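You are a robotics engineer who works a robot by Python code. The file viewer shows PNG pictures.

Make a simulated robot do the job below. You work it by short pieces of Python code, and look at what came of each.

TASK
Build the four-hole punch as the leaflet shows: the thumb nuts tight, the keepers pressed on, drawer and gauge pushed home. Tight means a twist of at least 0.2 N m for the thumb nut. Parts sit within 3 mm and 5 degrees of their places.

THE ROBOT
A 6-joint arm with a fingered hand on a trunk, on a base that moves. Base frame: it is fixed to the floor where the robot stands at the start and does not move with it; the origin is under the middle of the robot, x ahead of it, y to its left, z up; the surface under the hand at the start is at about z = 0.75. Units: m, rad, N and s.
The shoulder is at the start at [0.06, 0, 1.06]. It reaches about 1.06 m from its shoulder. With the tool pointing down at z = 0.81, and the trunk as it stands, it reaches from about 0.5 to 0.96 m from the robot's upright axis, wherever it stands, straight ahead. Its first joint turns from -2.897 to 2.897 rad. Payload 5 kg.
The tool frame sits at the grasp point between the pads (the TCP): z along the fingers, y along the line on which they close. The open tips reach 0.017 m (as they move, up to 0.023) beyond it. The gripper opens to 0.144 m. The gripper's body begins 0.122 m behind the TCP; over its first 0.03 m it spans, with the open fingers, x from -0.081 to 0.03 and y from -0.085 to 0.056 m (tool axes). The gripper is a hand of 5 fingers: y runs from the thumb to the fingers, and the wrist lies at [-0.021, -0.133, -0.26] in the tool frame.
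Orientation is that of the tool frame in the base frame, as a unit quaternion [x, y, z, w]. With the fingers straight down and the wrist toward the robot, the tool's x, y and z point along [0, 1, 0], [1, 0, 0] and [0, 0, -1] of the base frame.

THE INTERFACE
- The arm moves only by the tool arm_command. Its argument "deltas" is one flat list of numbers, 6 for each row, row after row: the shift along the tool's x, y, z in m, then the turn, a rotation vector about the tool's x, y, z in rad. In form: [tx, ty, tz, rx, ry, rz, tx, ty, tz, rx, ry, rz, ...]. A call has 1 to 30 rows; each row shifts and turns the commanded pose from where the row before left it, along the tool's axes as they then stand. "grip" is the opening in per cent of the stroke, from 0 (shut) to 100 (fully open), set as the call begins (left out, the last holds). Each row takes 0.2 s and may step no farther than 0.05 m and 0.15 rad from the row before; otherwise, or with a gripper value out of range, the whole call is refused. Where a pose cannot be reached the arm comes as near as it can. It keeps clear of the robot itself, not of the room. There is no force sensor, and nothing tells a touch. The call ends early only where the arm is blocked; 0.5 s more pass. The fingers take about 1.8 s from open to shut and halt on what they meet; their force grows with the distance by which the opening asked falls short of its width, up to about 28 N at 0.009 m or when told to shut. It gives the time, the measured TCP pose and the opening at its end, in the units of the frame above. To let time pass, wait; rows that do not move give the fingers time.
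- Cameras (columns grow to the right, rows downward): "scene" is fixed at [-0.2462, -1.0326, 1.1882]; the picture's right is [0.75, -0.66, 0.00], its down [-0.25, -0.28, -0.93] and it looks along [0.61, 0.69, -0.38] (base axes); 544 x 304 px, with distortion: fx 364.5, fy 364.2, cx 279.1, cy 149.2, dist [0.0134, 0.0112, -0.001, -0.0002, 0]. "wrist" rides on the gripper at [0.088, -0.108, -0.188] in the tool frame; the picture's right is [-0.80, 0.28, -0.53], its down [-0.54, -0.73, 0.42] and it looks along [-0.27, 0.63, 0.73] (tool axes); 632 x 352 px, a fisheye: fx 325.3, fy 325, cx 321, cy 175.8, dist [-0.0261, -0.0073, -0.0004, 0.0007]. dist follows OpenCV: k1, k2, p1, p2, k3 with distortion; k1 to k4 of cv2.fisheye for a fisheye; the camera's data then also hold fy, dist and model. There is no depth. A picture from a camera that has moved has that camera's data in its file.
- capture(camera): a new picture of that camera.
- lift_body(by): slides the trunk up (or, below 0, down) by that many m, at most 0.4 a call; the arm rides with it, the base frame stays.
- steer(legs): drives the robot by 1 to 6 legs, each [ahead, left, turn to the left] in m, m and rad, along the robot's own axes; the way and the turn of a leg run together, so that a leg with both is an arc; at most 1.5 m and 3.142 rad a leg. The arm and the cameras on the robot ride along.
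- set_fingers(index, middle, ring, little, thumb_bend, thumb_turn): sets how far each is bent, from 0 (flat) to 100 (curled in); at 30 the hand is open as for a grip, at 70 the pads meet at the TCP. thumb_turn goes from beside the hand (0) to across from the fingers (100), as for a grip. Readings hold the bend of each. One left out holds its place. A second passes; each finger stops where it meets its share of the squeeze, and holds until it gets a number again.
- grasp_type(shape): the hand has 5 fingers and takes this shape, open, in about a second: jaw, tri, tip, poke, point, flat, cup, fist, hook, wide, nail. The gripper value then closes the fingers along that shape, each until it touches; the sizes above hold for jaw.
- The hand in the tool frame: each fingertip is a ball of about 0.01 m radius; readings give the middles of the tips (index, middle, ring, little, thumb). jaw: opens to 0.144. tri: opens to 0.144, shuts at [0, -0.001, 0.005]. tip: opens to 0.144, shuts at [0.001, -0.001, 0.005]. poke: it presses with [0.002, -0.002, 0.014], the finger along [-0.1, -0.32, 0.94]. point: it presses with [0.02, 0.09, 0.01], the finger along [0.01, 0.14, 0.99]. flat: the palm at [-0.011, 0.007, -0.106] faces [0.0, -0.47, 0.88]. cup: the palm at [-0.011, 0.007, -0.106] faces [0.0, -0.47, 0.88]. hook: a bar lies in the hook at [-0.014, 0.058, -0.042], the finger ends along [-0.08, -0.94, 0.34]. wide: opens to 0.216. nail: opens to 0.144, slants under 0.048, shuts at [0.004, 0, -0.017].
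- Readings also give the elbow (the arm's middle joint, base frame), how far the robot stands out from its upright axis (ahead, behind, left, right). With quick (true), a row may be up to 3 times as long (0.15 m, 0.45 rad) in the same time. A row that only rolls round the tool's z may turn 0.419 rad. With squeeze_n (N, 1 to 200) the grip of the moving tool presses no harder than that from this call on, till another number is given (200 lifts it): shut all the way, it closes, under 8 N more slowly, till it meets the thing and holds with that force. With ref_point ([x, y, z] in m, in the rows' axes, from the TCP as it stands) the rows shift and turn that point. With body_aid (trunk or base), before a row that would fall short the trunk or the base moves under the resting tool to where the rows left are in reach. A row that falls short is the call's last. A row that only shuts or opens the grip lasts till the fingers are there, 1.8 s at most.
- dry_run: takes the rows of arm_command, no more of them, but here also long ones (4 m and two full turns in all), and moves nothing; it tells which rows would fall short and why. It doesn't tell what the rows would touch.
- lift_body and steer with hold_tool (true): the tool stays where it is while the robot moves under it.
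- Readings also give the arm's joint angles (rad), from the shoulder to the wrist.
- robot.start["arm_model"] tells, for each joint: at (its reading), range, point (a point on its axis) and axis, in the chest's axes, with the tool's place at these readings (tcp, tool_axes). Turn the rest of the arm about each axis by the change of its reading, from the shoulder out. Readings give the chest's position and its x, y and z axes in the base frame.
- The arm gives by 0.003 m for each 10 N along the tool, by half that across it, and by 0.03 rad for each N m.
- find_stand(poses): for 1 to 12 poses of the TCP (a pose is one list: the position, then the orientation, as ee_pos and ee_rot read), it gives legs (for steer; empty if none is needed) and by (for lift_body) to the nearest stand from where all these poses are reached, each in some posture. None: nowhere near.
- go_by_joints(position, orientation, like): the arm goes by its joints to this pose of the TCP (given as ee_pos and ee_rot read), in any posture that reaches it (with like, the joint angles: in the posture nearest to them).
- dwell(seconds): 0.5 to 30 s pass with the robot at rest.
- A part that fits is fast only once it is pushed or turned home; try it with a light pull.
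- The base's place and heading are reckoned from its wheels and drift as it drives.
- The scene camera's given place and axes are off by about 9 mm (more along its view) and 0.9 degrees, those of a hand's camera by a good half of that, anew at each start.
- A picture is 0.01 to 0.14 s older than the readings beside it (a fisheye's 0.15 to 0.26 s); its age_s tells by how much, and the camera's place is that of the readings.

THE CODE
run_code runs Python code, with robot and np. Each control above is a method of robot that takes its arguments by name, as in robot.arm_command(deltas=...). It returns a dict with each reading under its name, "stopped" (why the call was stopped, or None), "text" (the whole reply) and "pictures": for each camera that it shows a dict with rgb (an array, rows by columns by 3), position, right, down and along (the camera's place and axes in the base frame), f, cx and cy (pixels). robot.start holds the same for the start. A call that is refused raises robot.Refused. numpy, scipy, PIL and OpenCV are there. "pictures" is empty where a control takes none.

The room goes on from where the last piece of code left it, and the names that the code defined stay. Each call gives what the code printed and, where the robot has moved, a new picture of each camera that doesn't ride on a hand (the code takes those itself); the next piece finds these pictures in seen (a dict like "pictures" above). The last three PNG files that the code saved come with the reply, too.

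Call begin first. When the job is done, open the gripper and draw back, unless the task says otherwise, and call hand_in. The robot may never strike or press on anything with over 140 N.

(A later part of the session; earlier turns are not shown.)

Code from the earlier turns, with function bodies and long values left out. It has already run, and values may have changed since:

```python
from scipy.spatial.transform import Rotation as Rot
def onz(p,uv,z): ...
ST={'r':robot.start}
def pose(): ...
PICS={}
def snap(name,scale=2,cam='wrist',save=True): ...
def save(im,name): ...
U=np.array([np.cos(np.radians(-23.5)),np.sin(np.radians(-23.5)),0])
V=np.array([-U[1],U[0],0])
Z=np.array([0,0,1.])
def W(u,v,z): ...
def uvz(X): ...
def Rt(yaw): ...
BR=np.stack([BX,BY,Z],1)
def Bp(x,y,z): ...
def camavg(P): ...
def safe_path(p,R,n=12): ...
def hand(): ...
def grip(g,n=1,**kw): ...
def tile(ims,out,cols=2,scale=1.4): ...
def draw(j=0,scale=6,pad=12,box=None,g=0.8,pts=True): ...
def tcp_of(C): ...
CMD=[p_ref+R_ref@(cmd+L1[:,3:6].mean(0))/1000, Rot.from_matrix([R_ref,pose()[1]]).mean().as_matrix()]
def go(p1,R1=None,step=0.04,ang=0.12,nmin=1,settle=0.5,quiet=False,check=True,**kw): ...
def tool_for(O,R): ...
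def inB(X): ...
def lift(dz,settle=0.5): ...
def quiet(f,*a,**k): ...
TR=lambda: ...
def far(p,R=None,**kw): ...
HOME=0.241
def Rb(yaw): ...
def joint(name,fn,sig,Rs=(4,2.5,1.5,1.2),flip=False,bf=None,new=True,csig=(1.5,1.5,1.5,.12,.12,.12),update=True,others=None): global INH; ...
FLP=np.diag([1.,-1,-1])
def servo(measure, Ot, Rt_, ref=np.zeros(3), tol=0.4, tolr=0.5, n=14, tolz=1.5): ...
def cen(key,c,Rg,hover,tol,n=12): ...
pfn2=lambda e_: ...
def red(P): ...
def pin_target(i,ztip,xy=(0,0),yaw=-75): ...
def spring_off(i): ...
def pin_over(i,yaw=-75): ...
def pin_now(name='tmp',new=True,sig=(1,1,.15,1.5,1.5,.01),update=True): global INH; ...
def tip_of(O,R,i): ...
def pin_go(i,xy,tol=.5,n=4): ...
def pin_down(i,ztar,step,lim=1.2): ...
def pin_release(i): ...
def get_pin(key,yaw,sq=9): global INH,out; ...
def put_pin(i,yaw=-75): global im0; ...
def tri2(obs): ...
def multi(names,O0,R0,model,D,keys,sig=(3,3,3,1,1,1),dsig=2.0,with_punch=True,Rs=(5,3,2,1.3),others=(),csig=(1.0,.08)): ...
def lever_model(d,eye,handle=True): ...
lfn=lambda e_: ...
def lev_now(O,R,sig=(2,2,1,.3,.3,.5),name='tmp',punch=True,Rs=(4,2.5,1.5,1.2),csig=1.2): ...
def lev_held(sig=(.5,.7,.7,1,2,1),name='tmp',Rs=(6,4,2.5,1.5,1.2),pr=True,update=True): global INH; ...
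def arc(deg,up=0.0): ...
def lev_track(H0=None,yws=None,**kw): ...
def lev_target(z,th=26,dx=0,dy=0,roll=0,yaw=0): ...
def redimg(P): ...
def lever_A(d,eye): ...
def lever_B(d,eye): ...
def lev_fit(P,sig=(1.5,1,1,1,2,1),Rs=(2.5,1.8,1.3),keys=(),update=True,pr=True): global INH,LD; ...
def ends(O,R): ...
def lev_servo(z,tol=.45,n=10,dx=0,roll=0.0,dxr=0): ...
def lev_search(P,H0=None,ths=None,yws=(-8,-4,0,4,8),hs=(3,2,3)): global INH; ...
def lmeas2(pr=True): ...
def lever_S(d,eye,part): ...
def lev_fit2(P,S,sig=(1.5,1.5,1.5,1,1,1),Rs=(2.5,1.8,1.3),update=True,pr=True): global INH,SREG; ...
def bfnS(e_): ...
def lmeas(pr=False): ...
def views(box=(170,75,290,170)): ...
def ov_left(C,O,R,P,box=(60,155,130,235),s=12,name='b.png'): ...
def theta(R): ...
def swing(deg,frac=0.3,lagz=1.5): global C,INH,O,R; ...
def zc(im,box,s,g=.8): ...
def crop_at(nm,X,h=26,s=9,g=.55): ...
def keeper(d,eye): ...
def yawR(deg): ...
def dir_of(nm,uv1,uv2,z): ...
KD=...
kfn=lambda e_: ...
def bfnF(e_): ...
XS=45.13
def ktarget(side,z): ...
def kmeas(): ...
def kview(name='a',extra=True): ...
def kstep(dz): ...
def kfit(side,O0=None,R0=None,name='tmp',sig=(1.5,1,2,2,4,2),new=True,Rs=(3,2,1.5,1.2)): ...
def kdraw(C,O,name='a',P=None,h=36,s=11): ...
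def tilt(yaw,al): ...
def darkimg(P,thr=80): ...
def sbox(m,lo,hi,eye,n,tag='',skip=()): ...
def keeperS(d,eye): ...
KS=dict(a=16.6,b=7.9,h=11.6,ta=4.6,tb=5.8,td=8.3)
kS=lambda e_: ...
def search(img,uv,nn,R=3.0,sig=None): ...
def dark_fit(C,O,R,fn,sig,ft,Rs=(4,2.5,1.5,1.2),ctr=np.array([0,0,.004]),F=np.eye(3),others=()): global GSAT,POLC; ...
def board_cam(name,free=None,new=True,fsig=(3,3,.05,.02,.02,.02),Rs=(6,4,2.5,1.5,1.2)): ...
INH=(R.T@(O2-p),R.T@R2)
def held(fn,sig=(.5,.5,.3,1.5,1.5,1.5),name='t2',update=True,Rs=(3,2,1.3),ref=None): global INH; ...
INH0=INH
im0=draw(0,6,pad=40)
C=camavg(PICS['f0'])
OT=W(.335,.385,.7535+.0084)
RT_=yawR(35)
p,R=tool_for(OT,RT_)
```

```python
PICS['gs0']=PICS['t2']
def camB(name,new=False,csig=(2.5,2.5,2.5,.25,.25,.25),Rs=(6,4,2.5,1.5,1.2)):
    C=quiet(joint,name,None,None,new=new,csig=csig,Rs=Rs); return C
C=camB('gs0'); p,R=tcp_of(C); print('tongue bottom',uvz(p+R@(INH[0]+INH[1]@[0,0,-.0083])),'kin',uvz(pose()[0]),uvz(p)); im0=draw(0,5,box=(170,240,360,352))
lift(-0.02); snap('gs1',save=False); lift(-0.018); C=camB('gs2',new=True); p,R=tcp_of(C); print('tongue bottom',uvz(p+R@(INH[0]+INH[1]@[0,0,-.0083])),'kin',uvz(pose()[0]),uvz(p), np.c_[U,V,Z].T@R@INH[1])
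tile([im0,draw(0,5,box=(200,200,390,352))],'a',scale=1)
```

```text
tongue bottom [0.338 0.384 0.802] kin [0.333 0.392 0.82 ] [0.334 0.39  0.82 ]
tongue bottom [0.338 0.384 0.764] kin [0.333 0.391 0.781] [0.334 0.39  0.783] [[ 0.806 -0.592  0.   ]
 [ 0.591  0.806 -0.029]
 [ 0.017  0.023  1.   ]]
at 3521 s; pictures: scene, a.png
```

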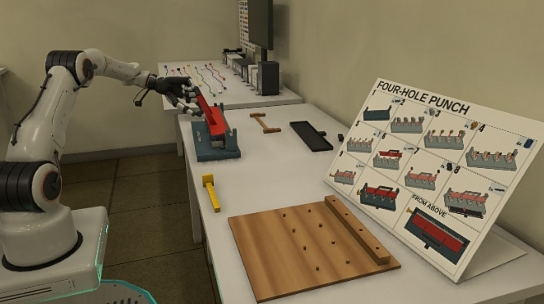

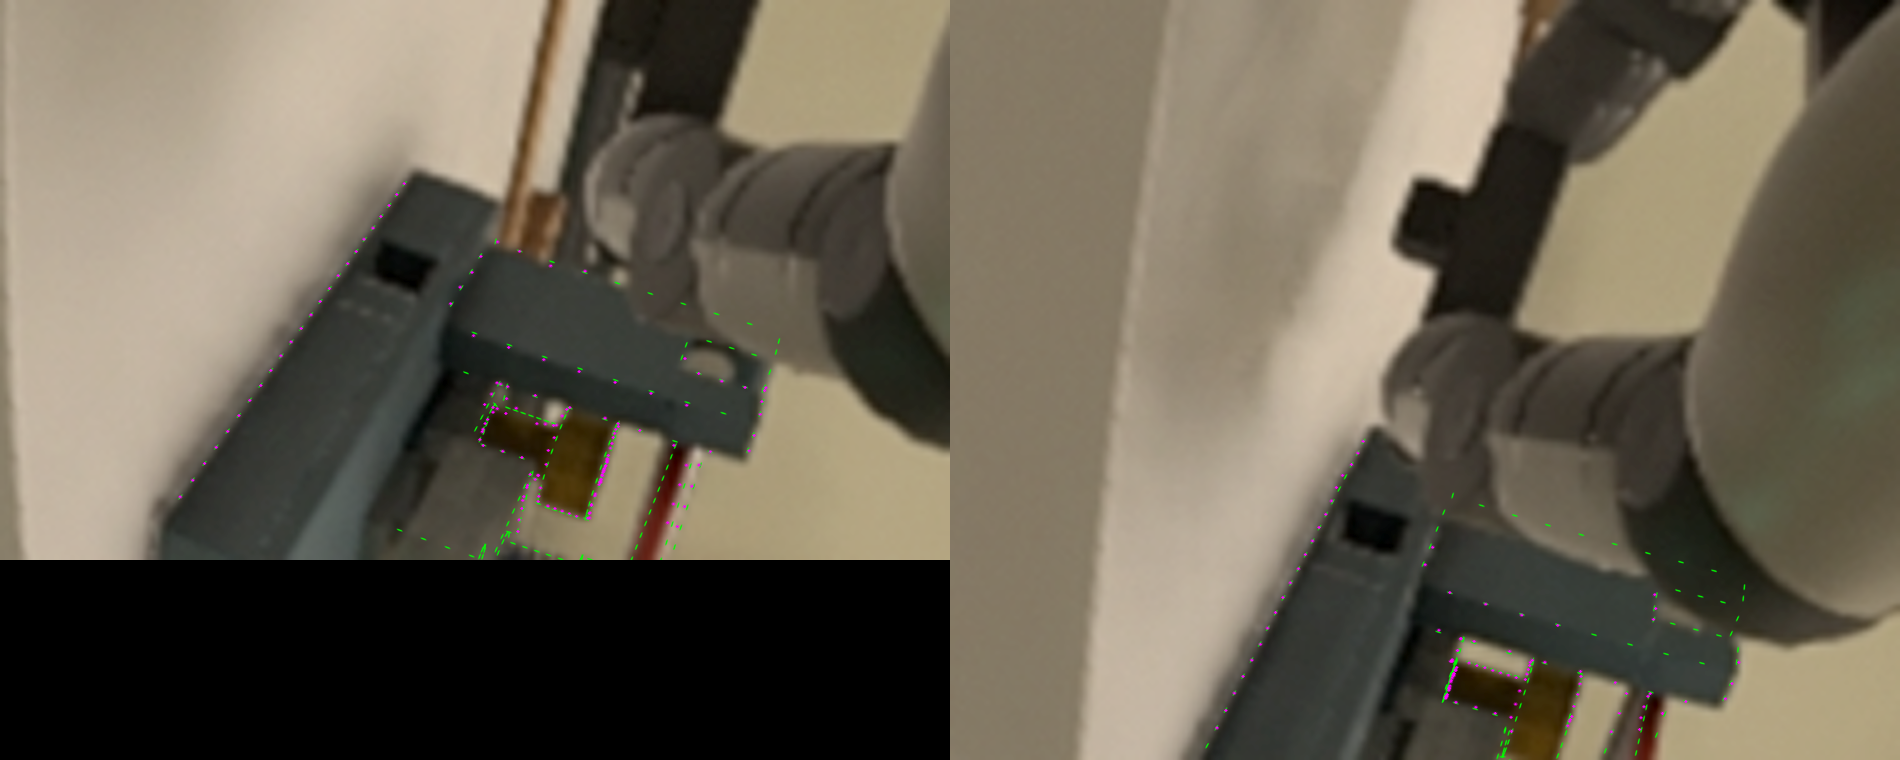

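```python
def tstep(dz):
    lift(dz); C=camB('gs3',new=True,Rs=(3,2,1.3)); p,R=tcp_of(C); I1=quiet(held,kS,sig=(1,.5,.5,3,3,3),update=False)
    print('tongue z %.1f'%(1000*(p+R@(I1[0]+I1[1]@[0,0,-.0083]))[2]),'lag',(np.c_[U,V,Z].T@(p-CMD[0])*1000).round(2),'in tool',I1[0]*1000,np.degrees(Rot.from_matrix(INH[1].T@I1[1]).as_rotvec()).round(1))
for dz in (-.006,-.0015,-.0015,-.001): tstep(dz)
save(zc(PICS['gs3']['rgb'],(220,190,380,330),6,.7),'a')
```

```text
tongue z 759.0 lag [ 2.11 -1.82  0.22] in tool [ 4.888 -0.594 10.639] [-2.3  1.1  2.9]
tongue z 757.6 lag [ 2.34 -1.82  0.01] in tool [ 4.664 -0.625 10.474] [-4.3  0.6  2.4]
tongue z 756.2 lag [ 2.67 -2.19  0.11] in tool [ 4.645 -0.634 10.488] [-4.6 -0.3  2.8]
tongue z 754.3 lag [ 2.07 -2.11 -0.1 ] in tool [ 5.145 -0.596 10.964] [1.1 0.8 2.8]
at 3526 s; pictures: scene, a.png
```

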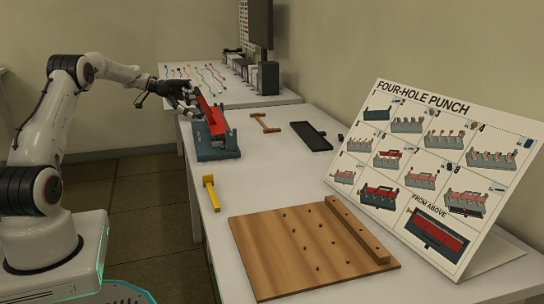

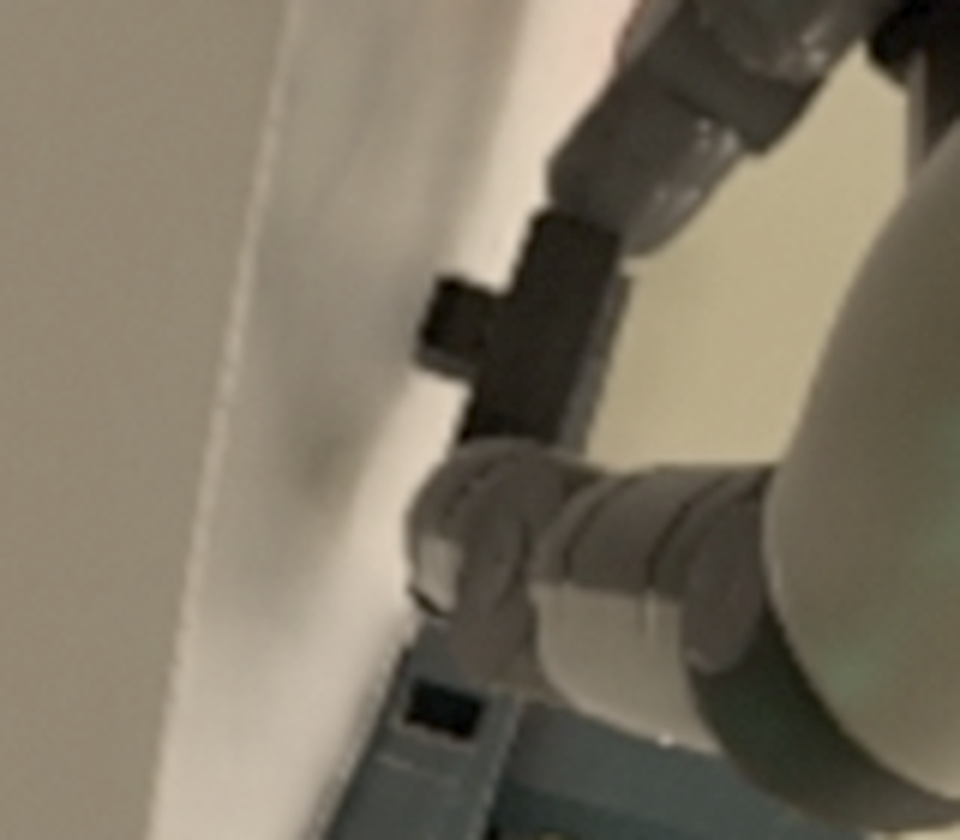

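```python
ims=[zc(PICS['gs3']['rgb'],(265,205,345,300),6,.7)]
for dz in (-.0008,-.0008,-.0008): tstep(dz); ims.append(zc(PICS['gs3']['rgb'],(265,205,345,300),6,.7))
tile(ims,'a',cols=4,scale=1)
```

```text
tongue z 753.7 lag [ 2.09 -2.24 -0.34] in tool [ 4.75  -0.587 10.836] [-1.2  0.8  2.6]
tongue z 753.6 lag [ 1.96 -1.89  0.1 ] in tool [ 4.434 -0.702 10.887] [-1.3  1.3  2.6]
tongue z 753.7 lag [ 1.74 -1.64  0.55] in tool [ 4.038 -0.645 10.763] [-3.7  1.2  2.5]
at 3529 s; pictures: scene, a.png
```

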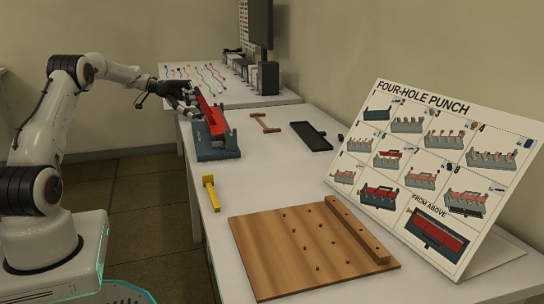

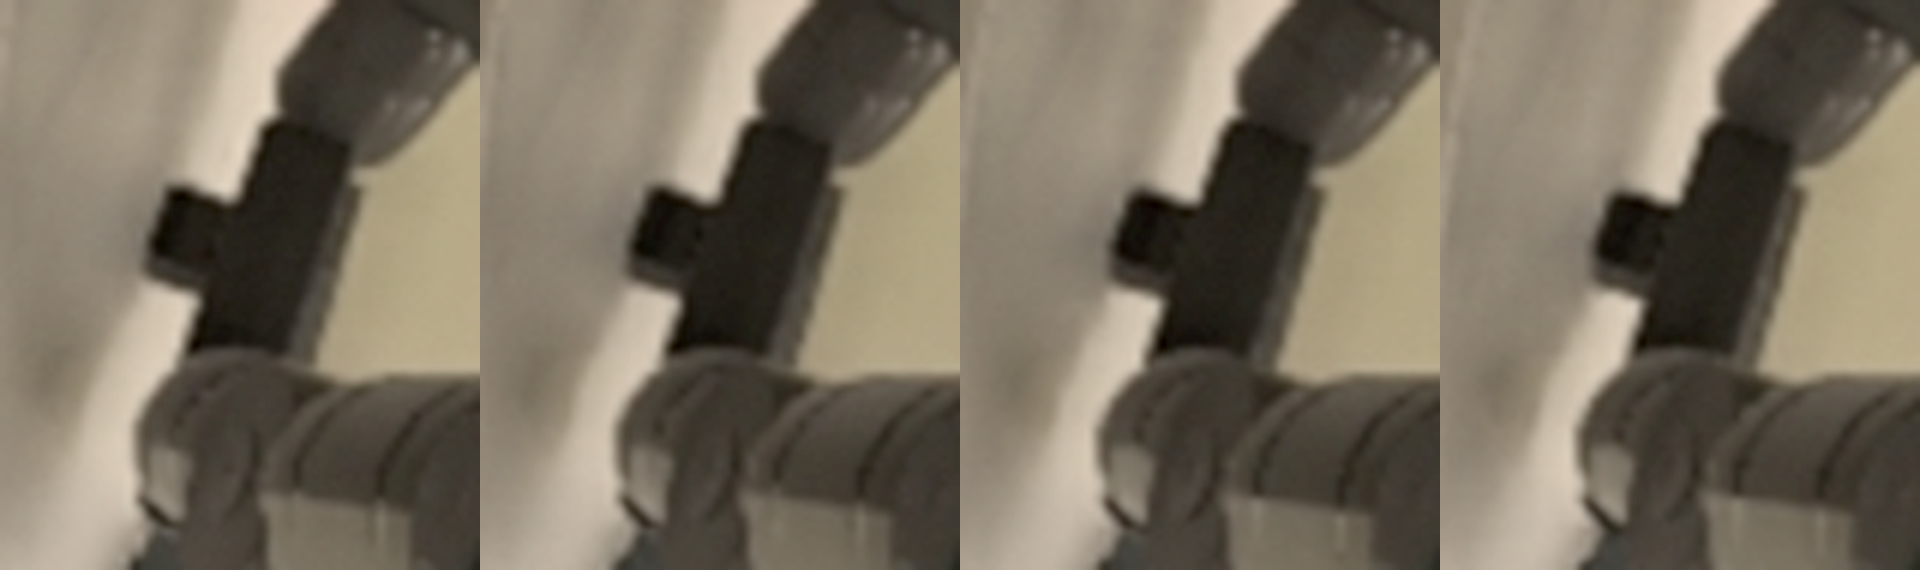

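```python
lift(0.0006); grip(0,3,squeeze_n=3); ims=[]
for g in (22,26,34):
    grip(g,4); P=snap('tmp',save=False); ims.append(zc(P['rgb'],(265,205,345,300),6,.7)); print(ST['r']['gripper_width'])
tile(ims,'a',cols=3,scale=1)
```

```text
0.0314
0.0348
0.0437
at 3540 s; pictures: scene, a.png
```

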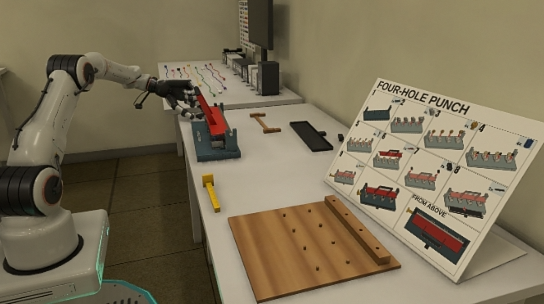

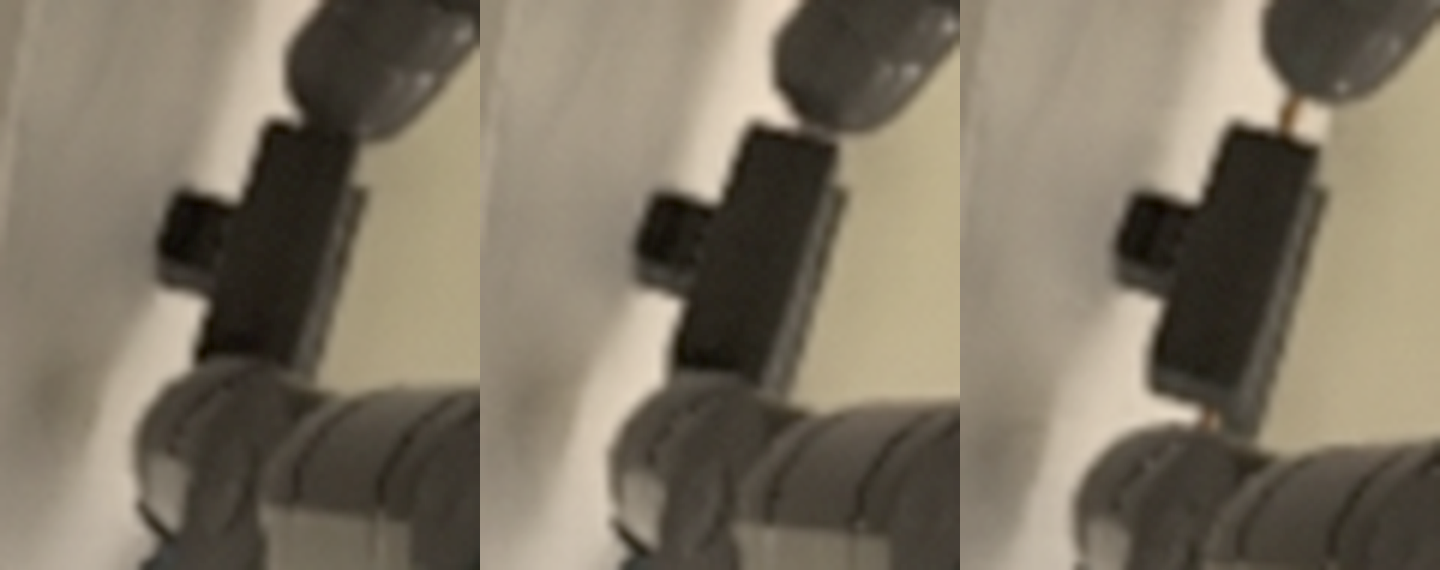

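```python
C=camB('gs4',new=True,Rs=(3,2,1.3)); p,R=tcp_of(C); I1=held(kS,sig=(1,1,.5,3,3,3),update=False); OA=p+R@I1[0]; RA=R@I1[1]; print(uvz(OA))
lift(0.012); lift(0.04)
grip(17,2)
# views of the left side
p0,R0=CMD[0].copy(),CMD[1].copy()
far(W(0.36,0.33,0.84),tilt(20,-55),quiet=True,ang=.08) if False else None
far(W(0.37,0.39,0.835),tilt(10,-45),quiet=True,ang=.08); snap('gs5',save=False)
far(W(0.36,0.40,0.86),tilt(-15,-25),quiet=True,ang=.08); snap('gs6',save=False)
far(W(0.35,0.39,0.86),Rt(-50),quiet=True,ang=.1); snap('gs7',save=False)
tile([PICS[n]['rgb'] for n in('gs4','gs5','gs6','gs7')],'a',scale=1.5); print(TR(),ST['r']['joint angles'])
```

```text
in tool [ 4.126 -0.522 11.09 ] rot [-2.2  1.3  3. ] sd [0.2 0.3 0.5 0.8 0.3 1.2] n 43 0.24
[0.338 0.384 0.762]
Traceback (most recent call last):
  File "code281", line 7, in <module>
    far(W(0.37,0.39,0.835),tilt(10,-45),quiet=True,ang=.08); snap('gs5',save=False)
    ~~~^^^^^^^^^^^^^^^^^^^^^^^^^^^^^^^^^^^^^^^^^^^^^^^^^^^^
  File "code51", line 4, in far
    def far(p,R=None,**kw): r=go(p,R,**kw); blend(); return r
                              ~~^^^^^^^^^^
  File "code34", line 10, in go
    if e_>0.001 or q5<0.3: raise RuntimeError('path bad %s %s %s %s'%(e_,q5,j,q))
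                           ^^^^^^^^^^^^^^^^^^^^^^^^^^^^^^^^^^^^^^^^^^^^^^^^^^^^^^
RuntimeError: path bad 0.0113 1.72 0.23 [-1.117  1.198  0.     0.205 -1.743  2.164 -0.279]
at 3544 s; pictures: scene
```

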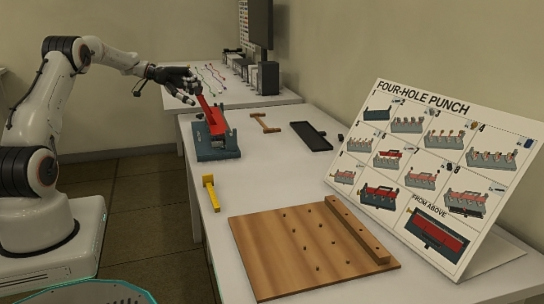

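```python
def tryfar(p,R,**kw):
    s=safe_path(p,R,10)
    if s[0]>0.001 or s[1]<0.3: print('skip',uvz(p),s); return False
    far(p,R,quiet=True,**kw); return True
if tryfar(W(0.34,0.33,0.86),tilt(15,-55),ang=.08): snap('gs5',save=False)
if tryfar(W(0.34,0.37,0.86),tilt(0,-25),ang=.08): snap('gs6',save=False)
if tryfar(W(0.34,0.385,0.85),Rt(-50),ang=.1): snap('gs7',save=False)
tile([PICS[n]['rgb'] for n in('gs4','gs5','gs6','gs7') if n in PICS],'a',scale=1.5); print(TR(),ST['r']['joint angles'])
```

```text
skip [0.34  0.385 0.85 ] (np.float64(0.0012), np.float64(2.02), np.float64(0.13), array([-1.043,  1.091,  0.   ,  0.205, -1.769,  2.642,  0.578]))
[-0.243, 0.347] [-1.068, 0.806, 0.0, 0.723, -1.403, 1.962, 0.243]
at 3548 s; pictures: scene, a.png
```

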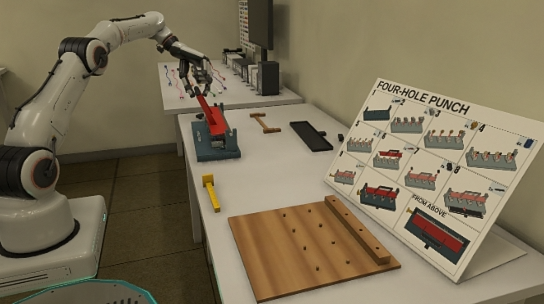

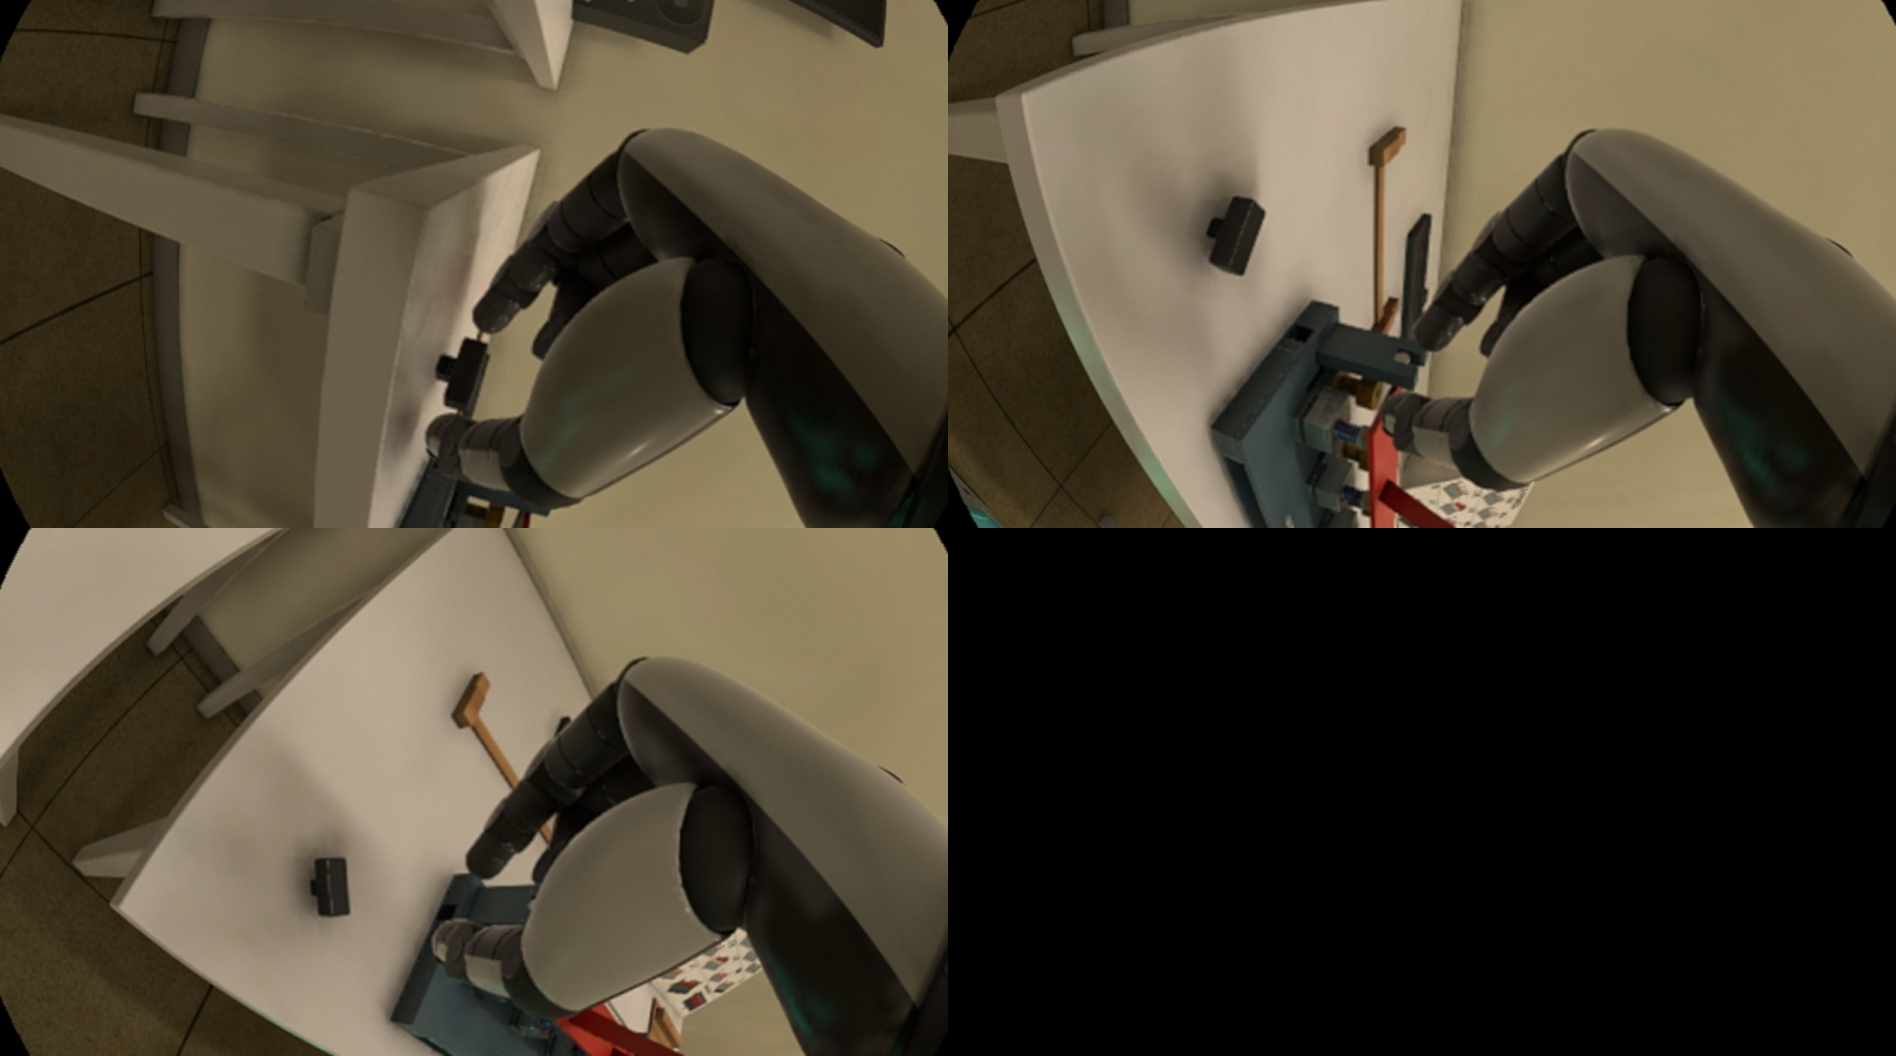

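```python
far(W(0.35,0.39,0.87),Rt(20),quiet=True,ang=.1); snap('ka0',save=False)
lift(TR()[1]-HOME); print(TR(),uvz(CMD[0]))
far(W(0.35,0.39,0.90),Rt(75),quiet=True); snap('ka1',save=False)
yawA=np.degrees(np.arctan2(RA[:,0]@V,RA[:,0]@U)); print(yawA)
print(safe_path(W(0.338,0.384,0.80),Rt(yawA+90),8))
far(W(0.345,0.375,0.83),Rt(yawA+90),quiet=True); snap('ka2',save=False)
OA,RA,_=multi(['gs5','gs6','ka1','ka2'],W(*uvz(OA)[:2],0.762),yawR(yawA),keeper,KD,[],sig=(3,3,1,.1,.1,3),with_punch=True,csig=(1.3,.1))
tile([crop_at(n,OA,h=32,s=7) for n in ('ka0','ka1','ka2')]+[draw(3,2,box=(100,100,400,352))],'a',cols=4,scale=1)
```

```text
[-0.349, 0.241] [0.35  0.39  0.977]
39.272085936596945
(np.float64(0.0), np.float64(1.01), np.float64(0.18), array([-0.662,  0.932,  0.   ,  0.876,  0.152,  1.672, -2.241]))
fit n [491, 143, 66, 102] med|r| [0.31, 0.15, 0.11, 0.12]
{}
at [340.27  382.4   761.851] rot [ 0.04   0.019 38.548] sd [0.104 0.149 0.143 0.096 0.094 0.201]
at 3559 s; pictures: scene
```

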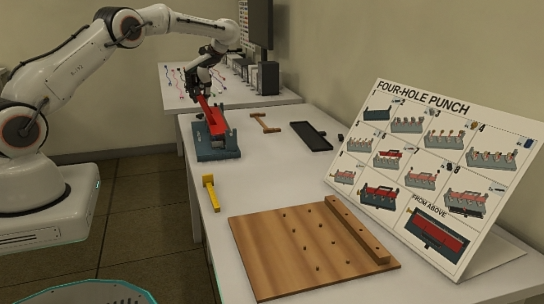

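```python
KD.update(h=11.3,b=7.8,td=8.3,ta=4.7); KS.update(h=11.5,b=7.8)
OA=W(*uvz(OA)[:2],0.7620); RA=yawR(38.5+180); BOARD={'kA':(OA,RA,kS)}
RgA=Rt(128.5); cK=np.array([0.6,-0.6,9.8]); print((RgA.T@RA).round(2))
far(OA-RgA@cK/1000+Z*0.03,RgA,quiet=True)
d=cen('kA',cK/1000,RgA,0.022,0.8); im0=draw(0,6,pad=40)
lift(d[2]-0.022+0.0045); d=cen('kA',cK/1000,RgA,0.004,.45); lift(d[2]-0.004)
C,O2,R2=board_cam('t2','kA'); p,R=tcp_of(C); print('before',R.T@(O2-p)*1000); INH=(R.T@(O2-p),R.T@R2); tile([im0,draw(0,6,pad=40)],'a',scale=1); hand()
```

```text
[[ 1.  0.  0.]
 [ 0. -1.  0.]
 [ 0.  0. -1.]]
d [-0.75 -0.02 -8.82] [ 0.12  0.09 -0.26]
d [-0.92 -1.44  1.03] [ 0.19  0.12 -0.24]
d [ 0.04 -0.67  0.7 ] [ 0.11  0.09 -0.28]
d [ 0.83  0.17 -1.91] [ 0.15  0.09 -0.28]
d [-0.06 -0.56  0.29] [ 0.13  0.09 -0.28]
d [-0.8   0.31 -0.27] [ 0.14  0.08 -0.23]
d [ 0.06 -0.46  1.24] [ 0.13  0.04 -0.3 ]
d [ 0.08 -0.5   0.69] [ 0.13  0.04 -0.3 ]
d [-0.84 -0.61  0.67] [ 0.11  0.05 -0.29]
d [-0.27  0.46 -0.89] [ 0.13  0.07 -0.29]
d [-0.71 -0.06  0.87] [ 0.2   0.06 -0.24]
d [-0.21 -1.13  1.14] [ 0.17  0.08 -0.25]
d [ 0.31  0.31 -1.22] [ 0.15  0.09 -0.28]
fit n [33] med|r| [0.19]
obj [ 1.322 -0.829 -0.006]
before [ 0.89  -0.539  8.263]
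tip 0.0269 [63.0, 93.0, 95.0, 96.0, 63.0, 100.0] [[1.6, 22.6, 4.9], [-12.0, -5.0, -65.6], [-34.7, -10.1, -78.1], [-51.5, -11.7, -88.2], [0.0, -24.4, 4.4]]
at 3578 s; pictures: scene, a.png
```

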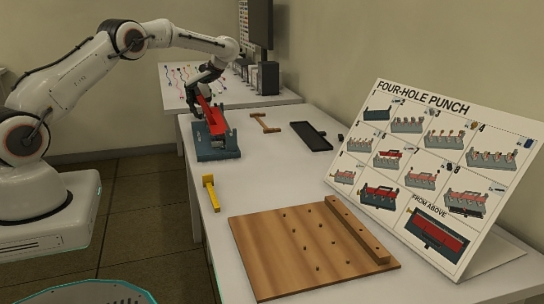

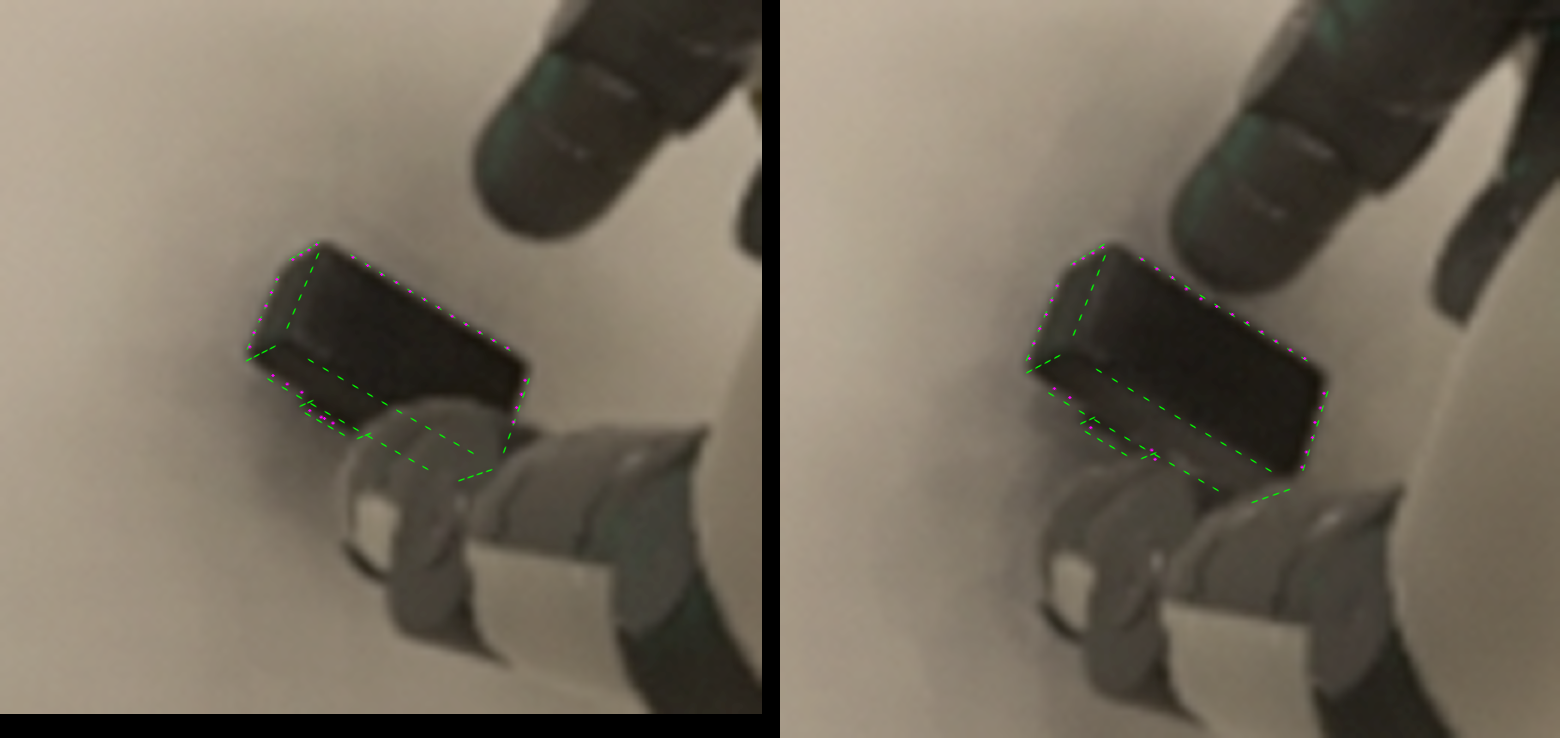

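```python
lift(0.0015); C,O2,R2=board_cam('t2','kA'); p,R=tcp_of(C); print('before',R.T@(O2-p)*1000); INH=(R.T@(O2-p),R.T@R2)
grip(0,1,squeeze_n=6); grip(0,3); hand(); grip(0,2,squeeze_n=11); lift(0.004); lift(0.03); hand()
held(kS,sig=(.7,.4,1,1.5,2,1.5),ref=FLP); save(draw(0,8,pad=30),'a')
```

```text
fit n [35] med|r| [0.14]
obj [ 1.696 -1.18  -0.005]
before [ 0.742 -0.861 10.168]
tip 0.0094 [66.0, 100.0, 100.0, 100.0, 67.0, 100.0] [[1.5, 16.2, 6.4], [-12.1, -4.5, -83.1], [-35.8, -7.3, -91.7], [-51.7, -8.2, -99.3], [1.1, -17.2, 3.8]]
tip 0.0103 [66.0, 100.0, 100.0, 100.0, 67.0, 100.0] [[1.5, 16.2, 6.4], [-11.9, -3.3, -82.7], [-35.1, -5.6, -93.3], [-53.0, -8.2, -100.0], [0.2, -15.6, 4.1]]
in tool [ 0.665 -0.581  9.69 ] rot [ 0.8 -0.5  1.6] sd [0.3 0.3 0.5 1.3 1.3 0.8] n 22 0.12
at 3584 s; pictures: scene, a.png
```

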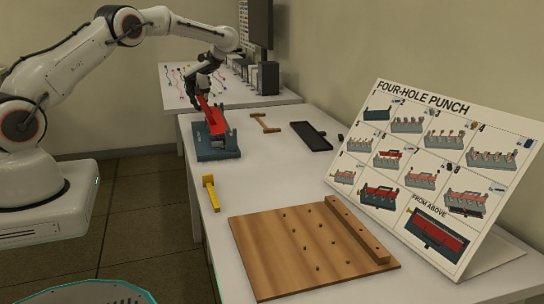

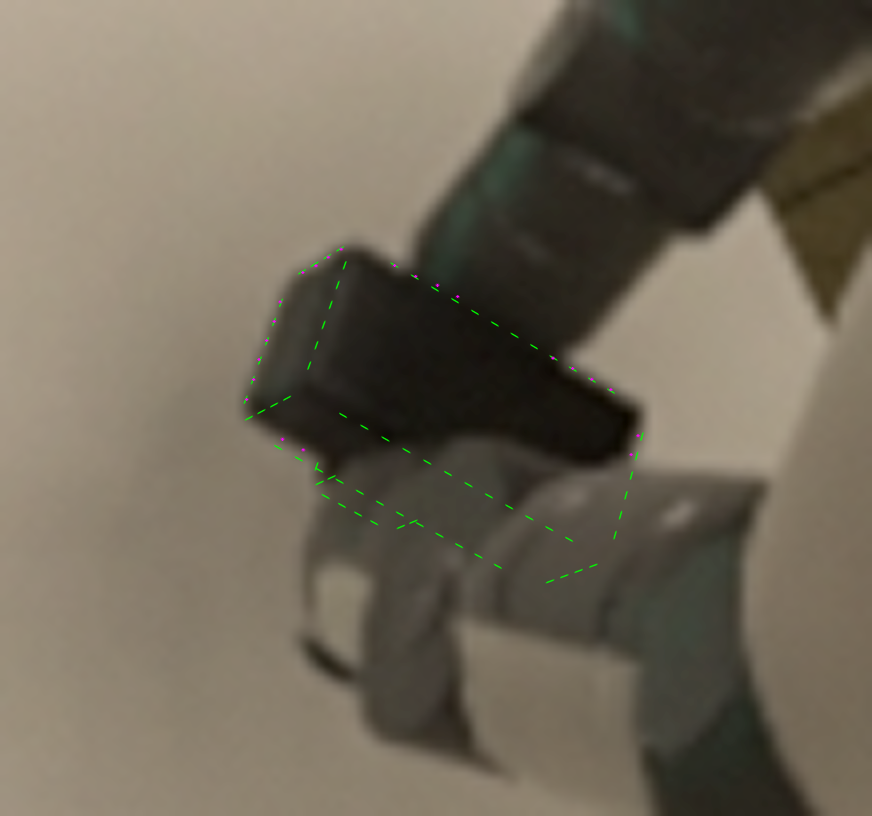

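```python
go(CMD[0]+Z*0.09,quiet=True); lift(TR()[1]-HOME); print(uvz(CMD[0]))
far(Bp(45.1,215,125),Rb(90),quiet=True,ang=.08)
held(kS,sig=(.7,.4,.5,1.5,2,1.5),ref=FLP); IK1=INH; INH=(INH[0],FLP.copy())
far(Bp(45.1,152.65,105),Rb(90),quiet=True)
Ot,Rt_=ktarget(1,68+8.3+3.5)
C,O,R=servo(kmeas,Ot,Rt_,tol=.4,tolr=.6,n=8); print(inB(O))
kfn=lambda e_:keeper(KD,e_)
kview()
```

```text
[0.341 0.381 0.884]
in tool [ 1.255 -0.574  9.92 ] rot [ 1.2 -2.2  0.6] sd [0.2 0.3 0.4 1.3 1.1 0.7] n 24 0.09
 servo err [  0.93   0.26 -14.19] [ 0.15 -0.17  0.44]
 servo err [3.74 0.82 0.15] [-0.23 -0.13 -0.08]
 servo err [-0.29 -0.24  0.33] [-0.24 -0.18 -0.09]
[ 45.42  152.893  79.474]
at 3594 s; pictures: scene, a.png
```

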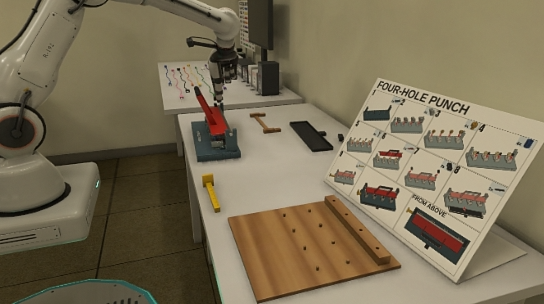

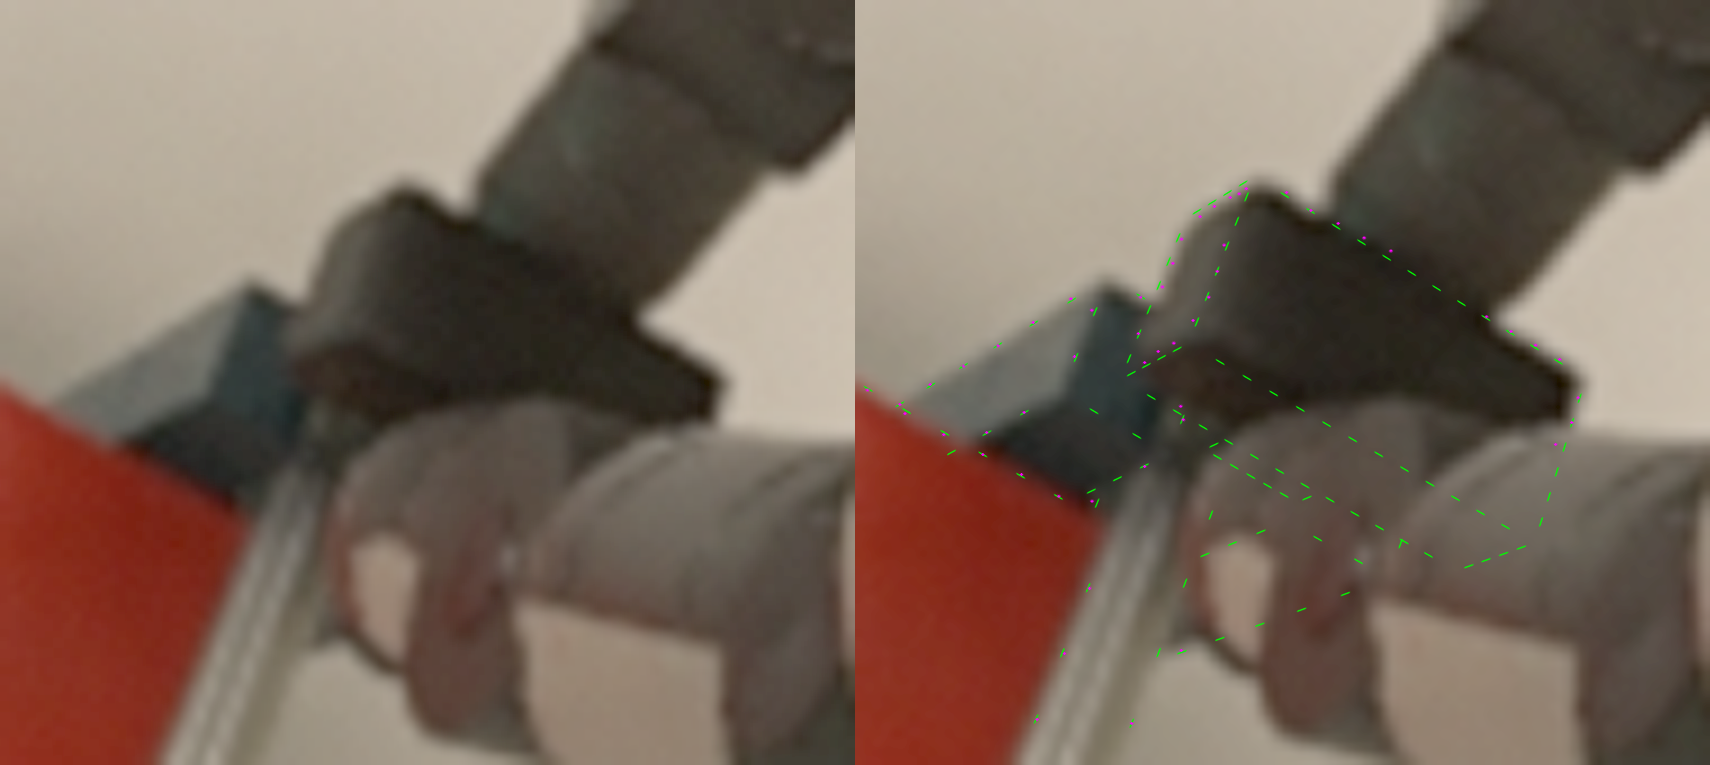

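```python
held(kS,sig=(.7,.3,.3,1,2,1.5),ref=FLP); INH=(INH[0],FLP.copy())
Ot=Bp(44.95,152.65,68+8.3+3); C,O,R=servo(kmeas,Ot,Rt_,tol=.35,tolr=.6,n=10); print(inB(O))
def kstep(dz):
    if dz: lift(dz)
    C=quiet(joint,'tmp',None,None); p,R=tcp_of(C); I1=quiet(held,kS,sig=(.8,.3,1.,1.5,4,1.5),update=False)
    print('keeper',inB(p+R@I1[0]),'in tool',I1[0]*1000,np.degrees(Rot.from_matrix(I1[1]@FLP.T).as_rotvec()).round(1),'lag',(BR.T@(p-CMD[0])*1000).round(2),ST['r']['gripper_width'],(np.array(ST['r']['fingertips'])[[0,4]]*1000).ravel())
    return zc(PICS['tmp']['rgb'],(265,210,345,290),6,.6)
ims=[kstep(dz) for dz in (0,-.003,-.002,-.0015,-.001,-.001)]
tile(ims,'a',cols=3,scale=1)
```

```text
in tool [ 0.993 -0.547  9.946] rot [ 0.2 -1.3  0.8] sd [0.2 0.2 0.3 0.9 1.3 0.8] n 19 0.11
 servo err [-0.73 -0.27 -0.15] [-0.24 -0.18 -0.09]
 servo err [-2.03 -0.34  0.64] [-0.23 -0.2  -0.06]
 servo err [ 0.23 -0.03 -0.01] [-0.23 -0.12 -0.06]
[ 44.72  152.684  79.314]
keeper [ 45.348 152.742  79.128] in tool [ 0.371 -0.499 10.056] [ 0.6  1.1 -2.4] lag [-1.81  0.03 -2.28] 0.0113 [  1.5  16.2   6.4  -0.4 -16.1   4.6]
keeper [ 44.956 152.904  75.75 ] in tool [ 0.423 -0.519 10.186] [ 0.6  1.1 -2.2] lag [-2.15  0.21 -2.53] 0.0108 [  1.1  15.7   5.1  -0.4 -16.1   4.6]
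keeper [ 45.107 153.19   73.93 ] in tool [ 0.453 -0.512 10.145] [ 0.6  1.2 -2.2] lag [-1.97  0.49 -2.39] 0.0108 [  1.1  15.7   5.1  -0.4 -16.1   4.6]
keeper [ 45.134 152.426  72.514] in tool [ 0.492 -0.525 10.162] [ 0.6  1.2 -2.3] lag [-1.91 -0.26 -2.29] 0.0108 [  1.1  15.7   5.1  -0.4 -16.1   4.6]
keeper [ 44.592 152.663  71.338] in tool [ 0.743 -0.562  9.953] [-0.1 -3.9 -0.6] lag [-2.2   0.02 -2.67] 0.0105 [  1.1  14.2   5.4   0.4 -15.1   4. ]
keeper [ 44.432 152.943  71.138] in tool [ 1.15  -0.441  9.641] [ 0.7 -0.5 -0.5] lag [-1.96  0.18 -2.19] 0.0105 [  1.2  13.5   5.    1.6 -12.8   2.5]
at 3602 s; pictures: scene, a.png
```

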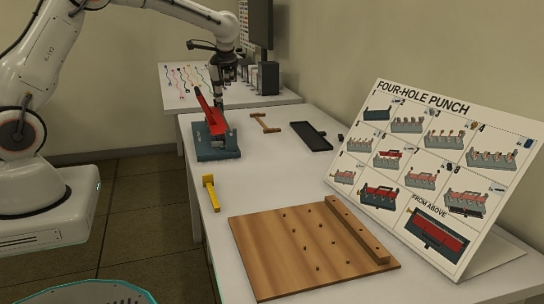

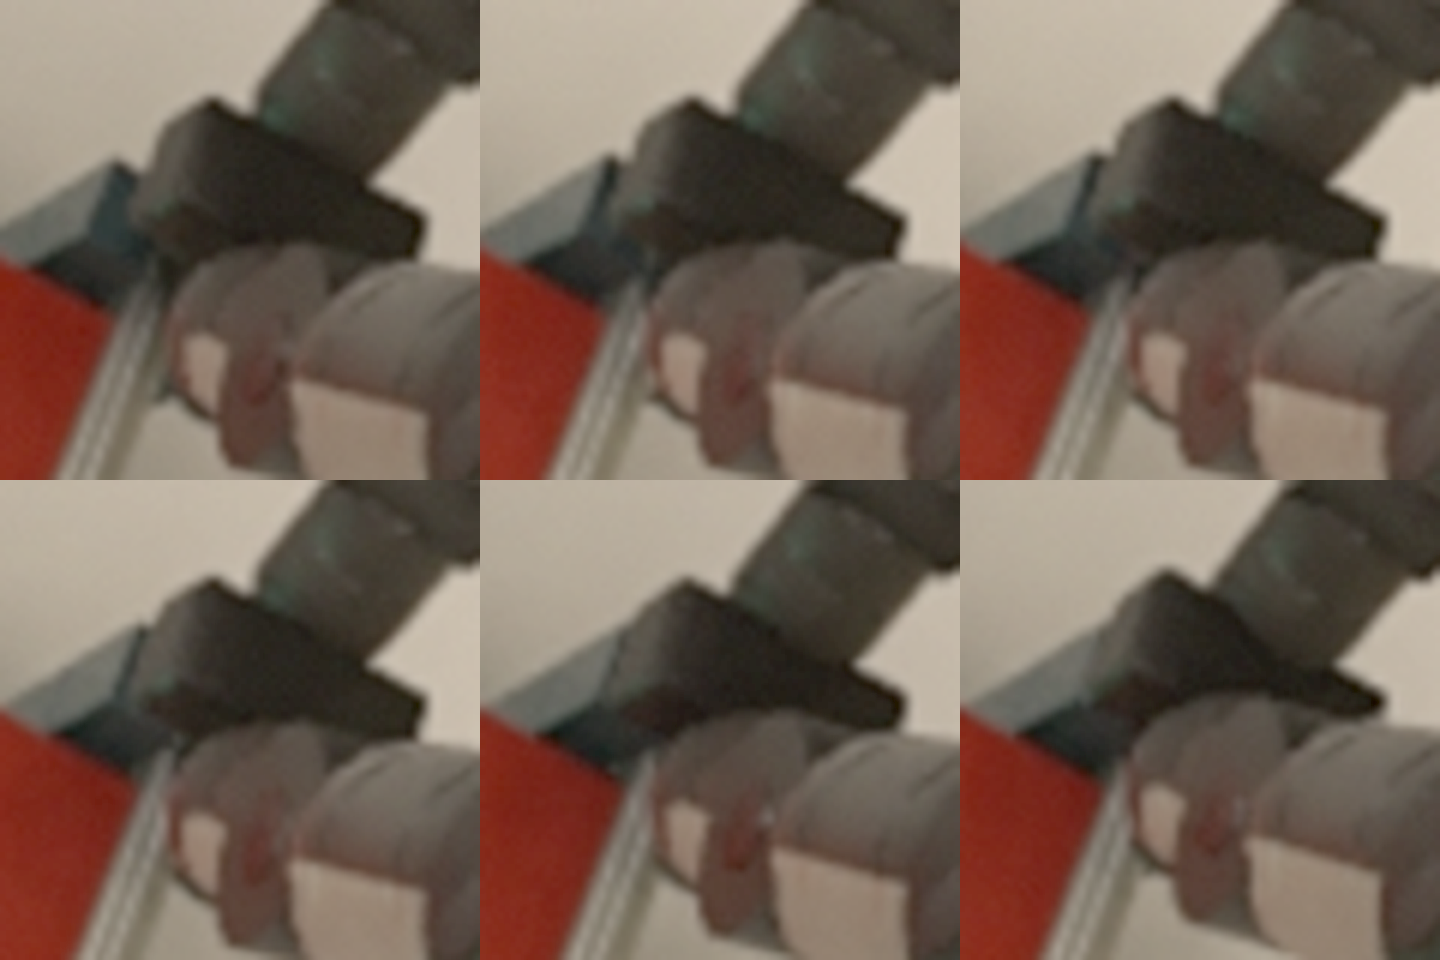

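```python
grip(11,3); grip(16,3); grip(22,2); lift(0.012); lift(0.025)
C,O,R=kfit(1,Bp(XS,152.65,70),BR); PICS['kL1']=PICS['tmp']; kdraw(C,O); print(TR())
```

```text
keeper [ 44.72  153.045  68.875] [ 0.5 -1.6 -0.7] sd [0.4  0.49 1.03 0.92 0.87 0.56] | tcp [ 44.965 152.638 118.763] lag [-2.59 -0.53 -1.2 ]
[-0.378, 0.212]
at 3609 s; pictures: scene, a.png
```

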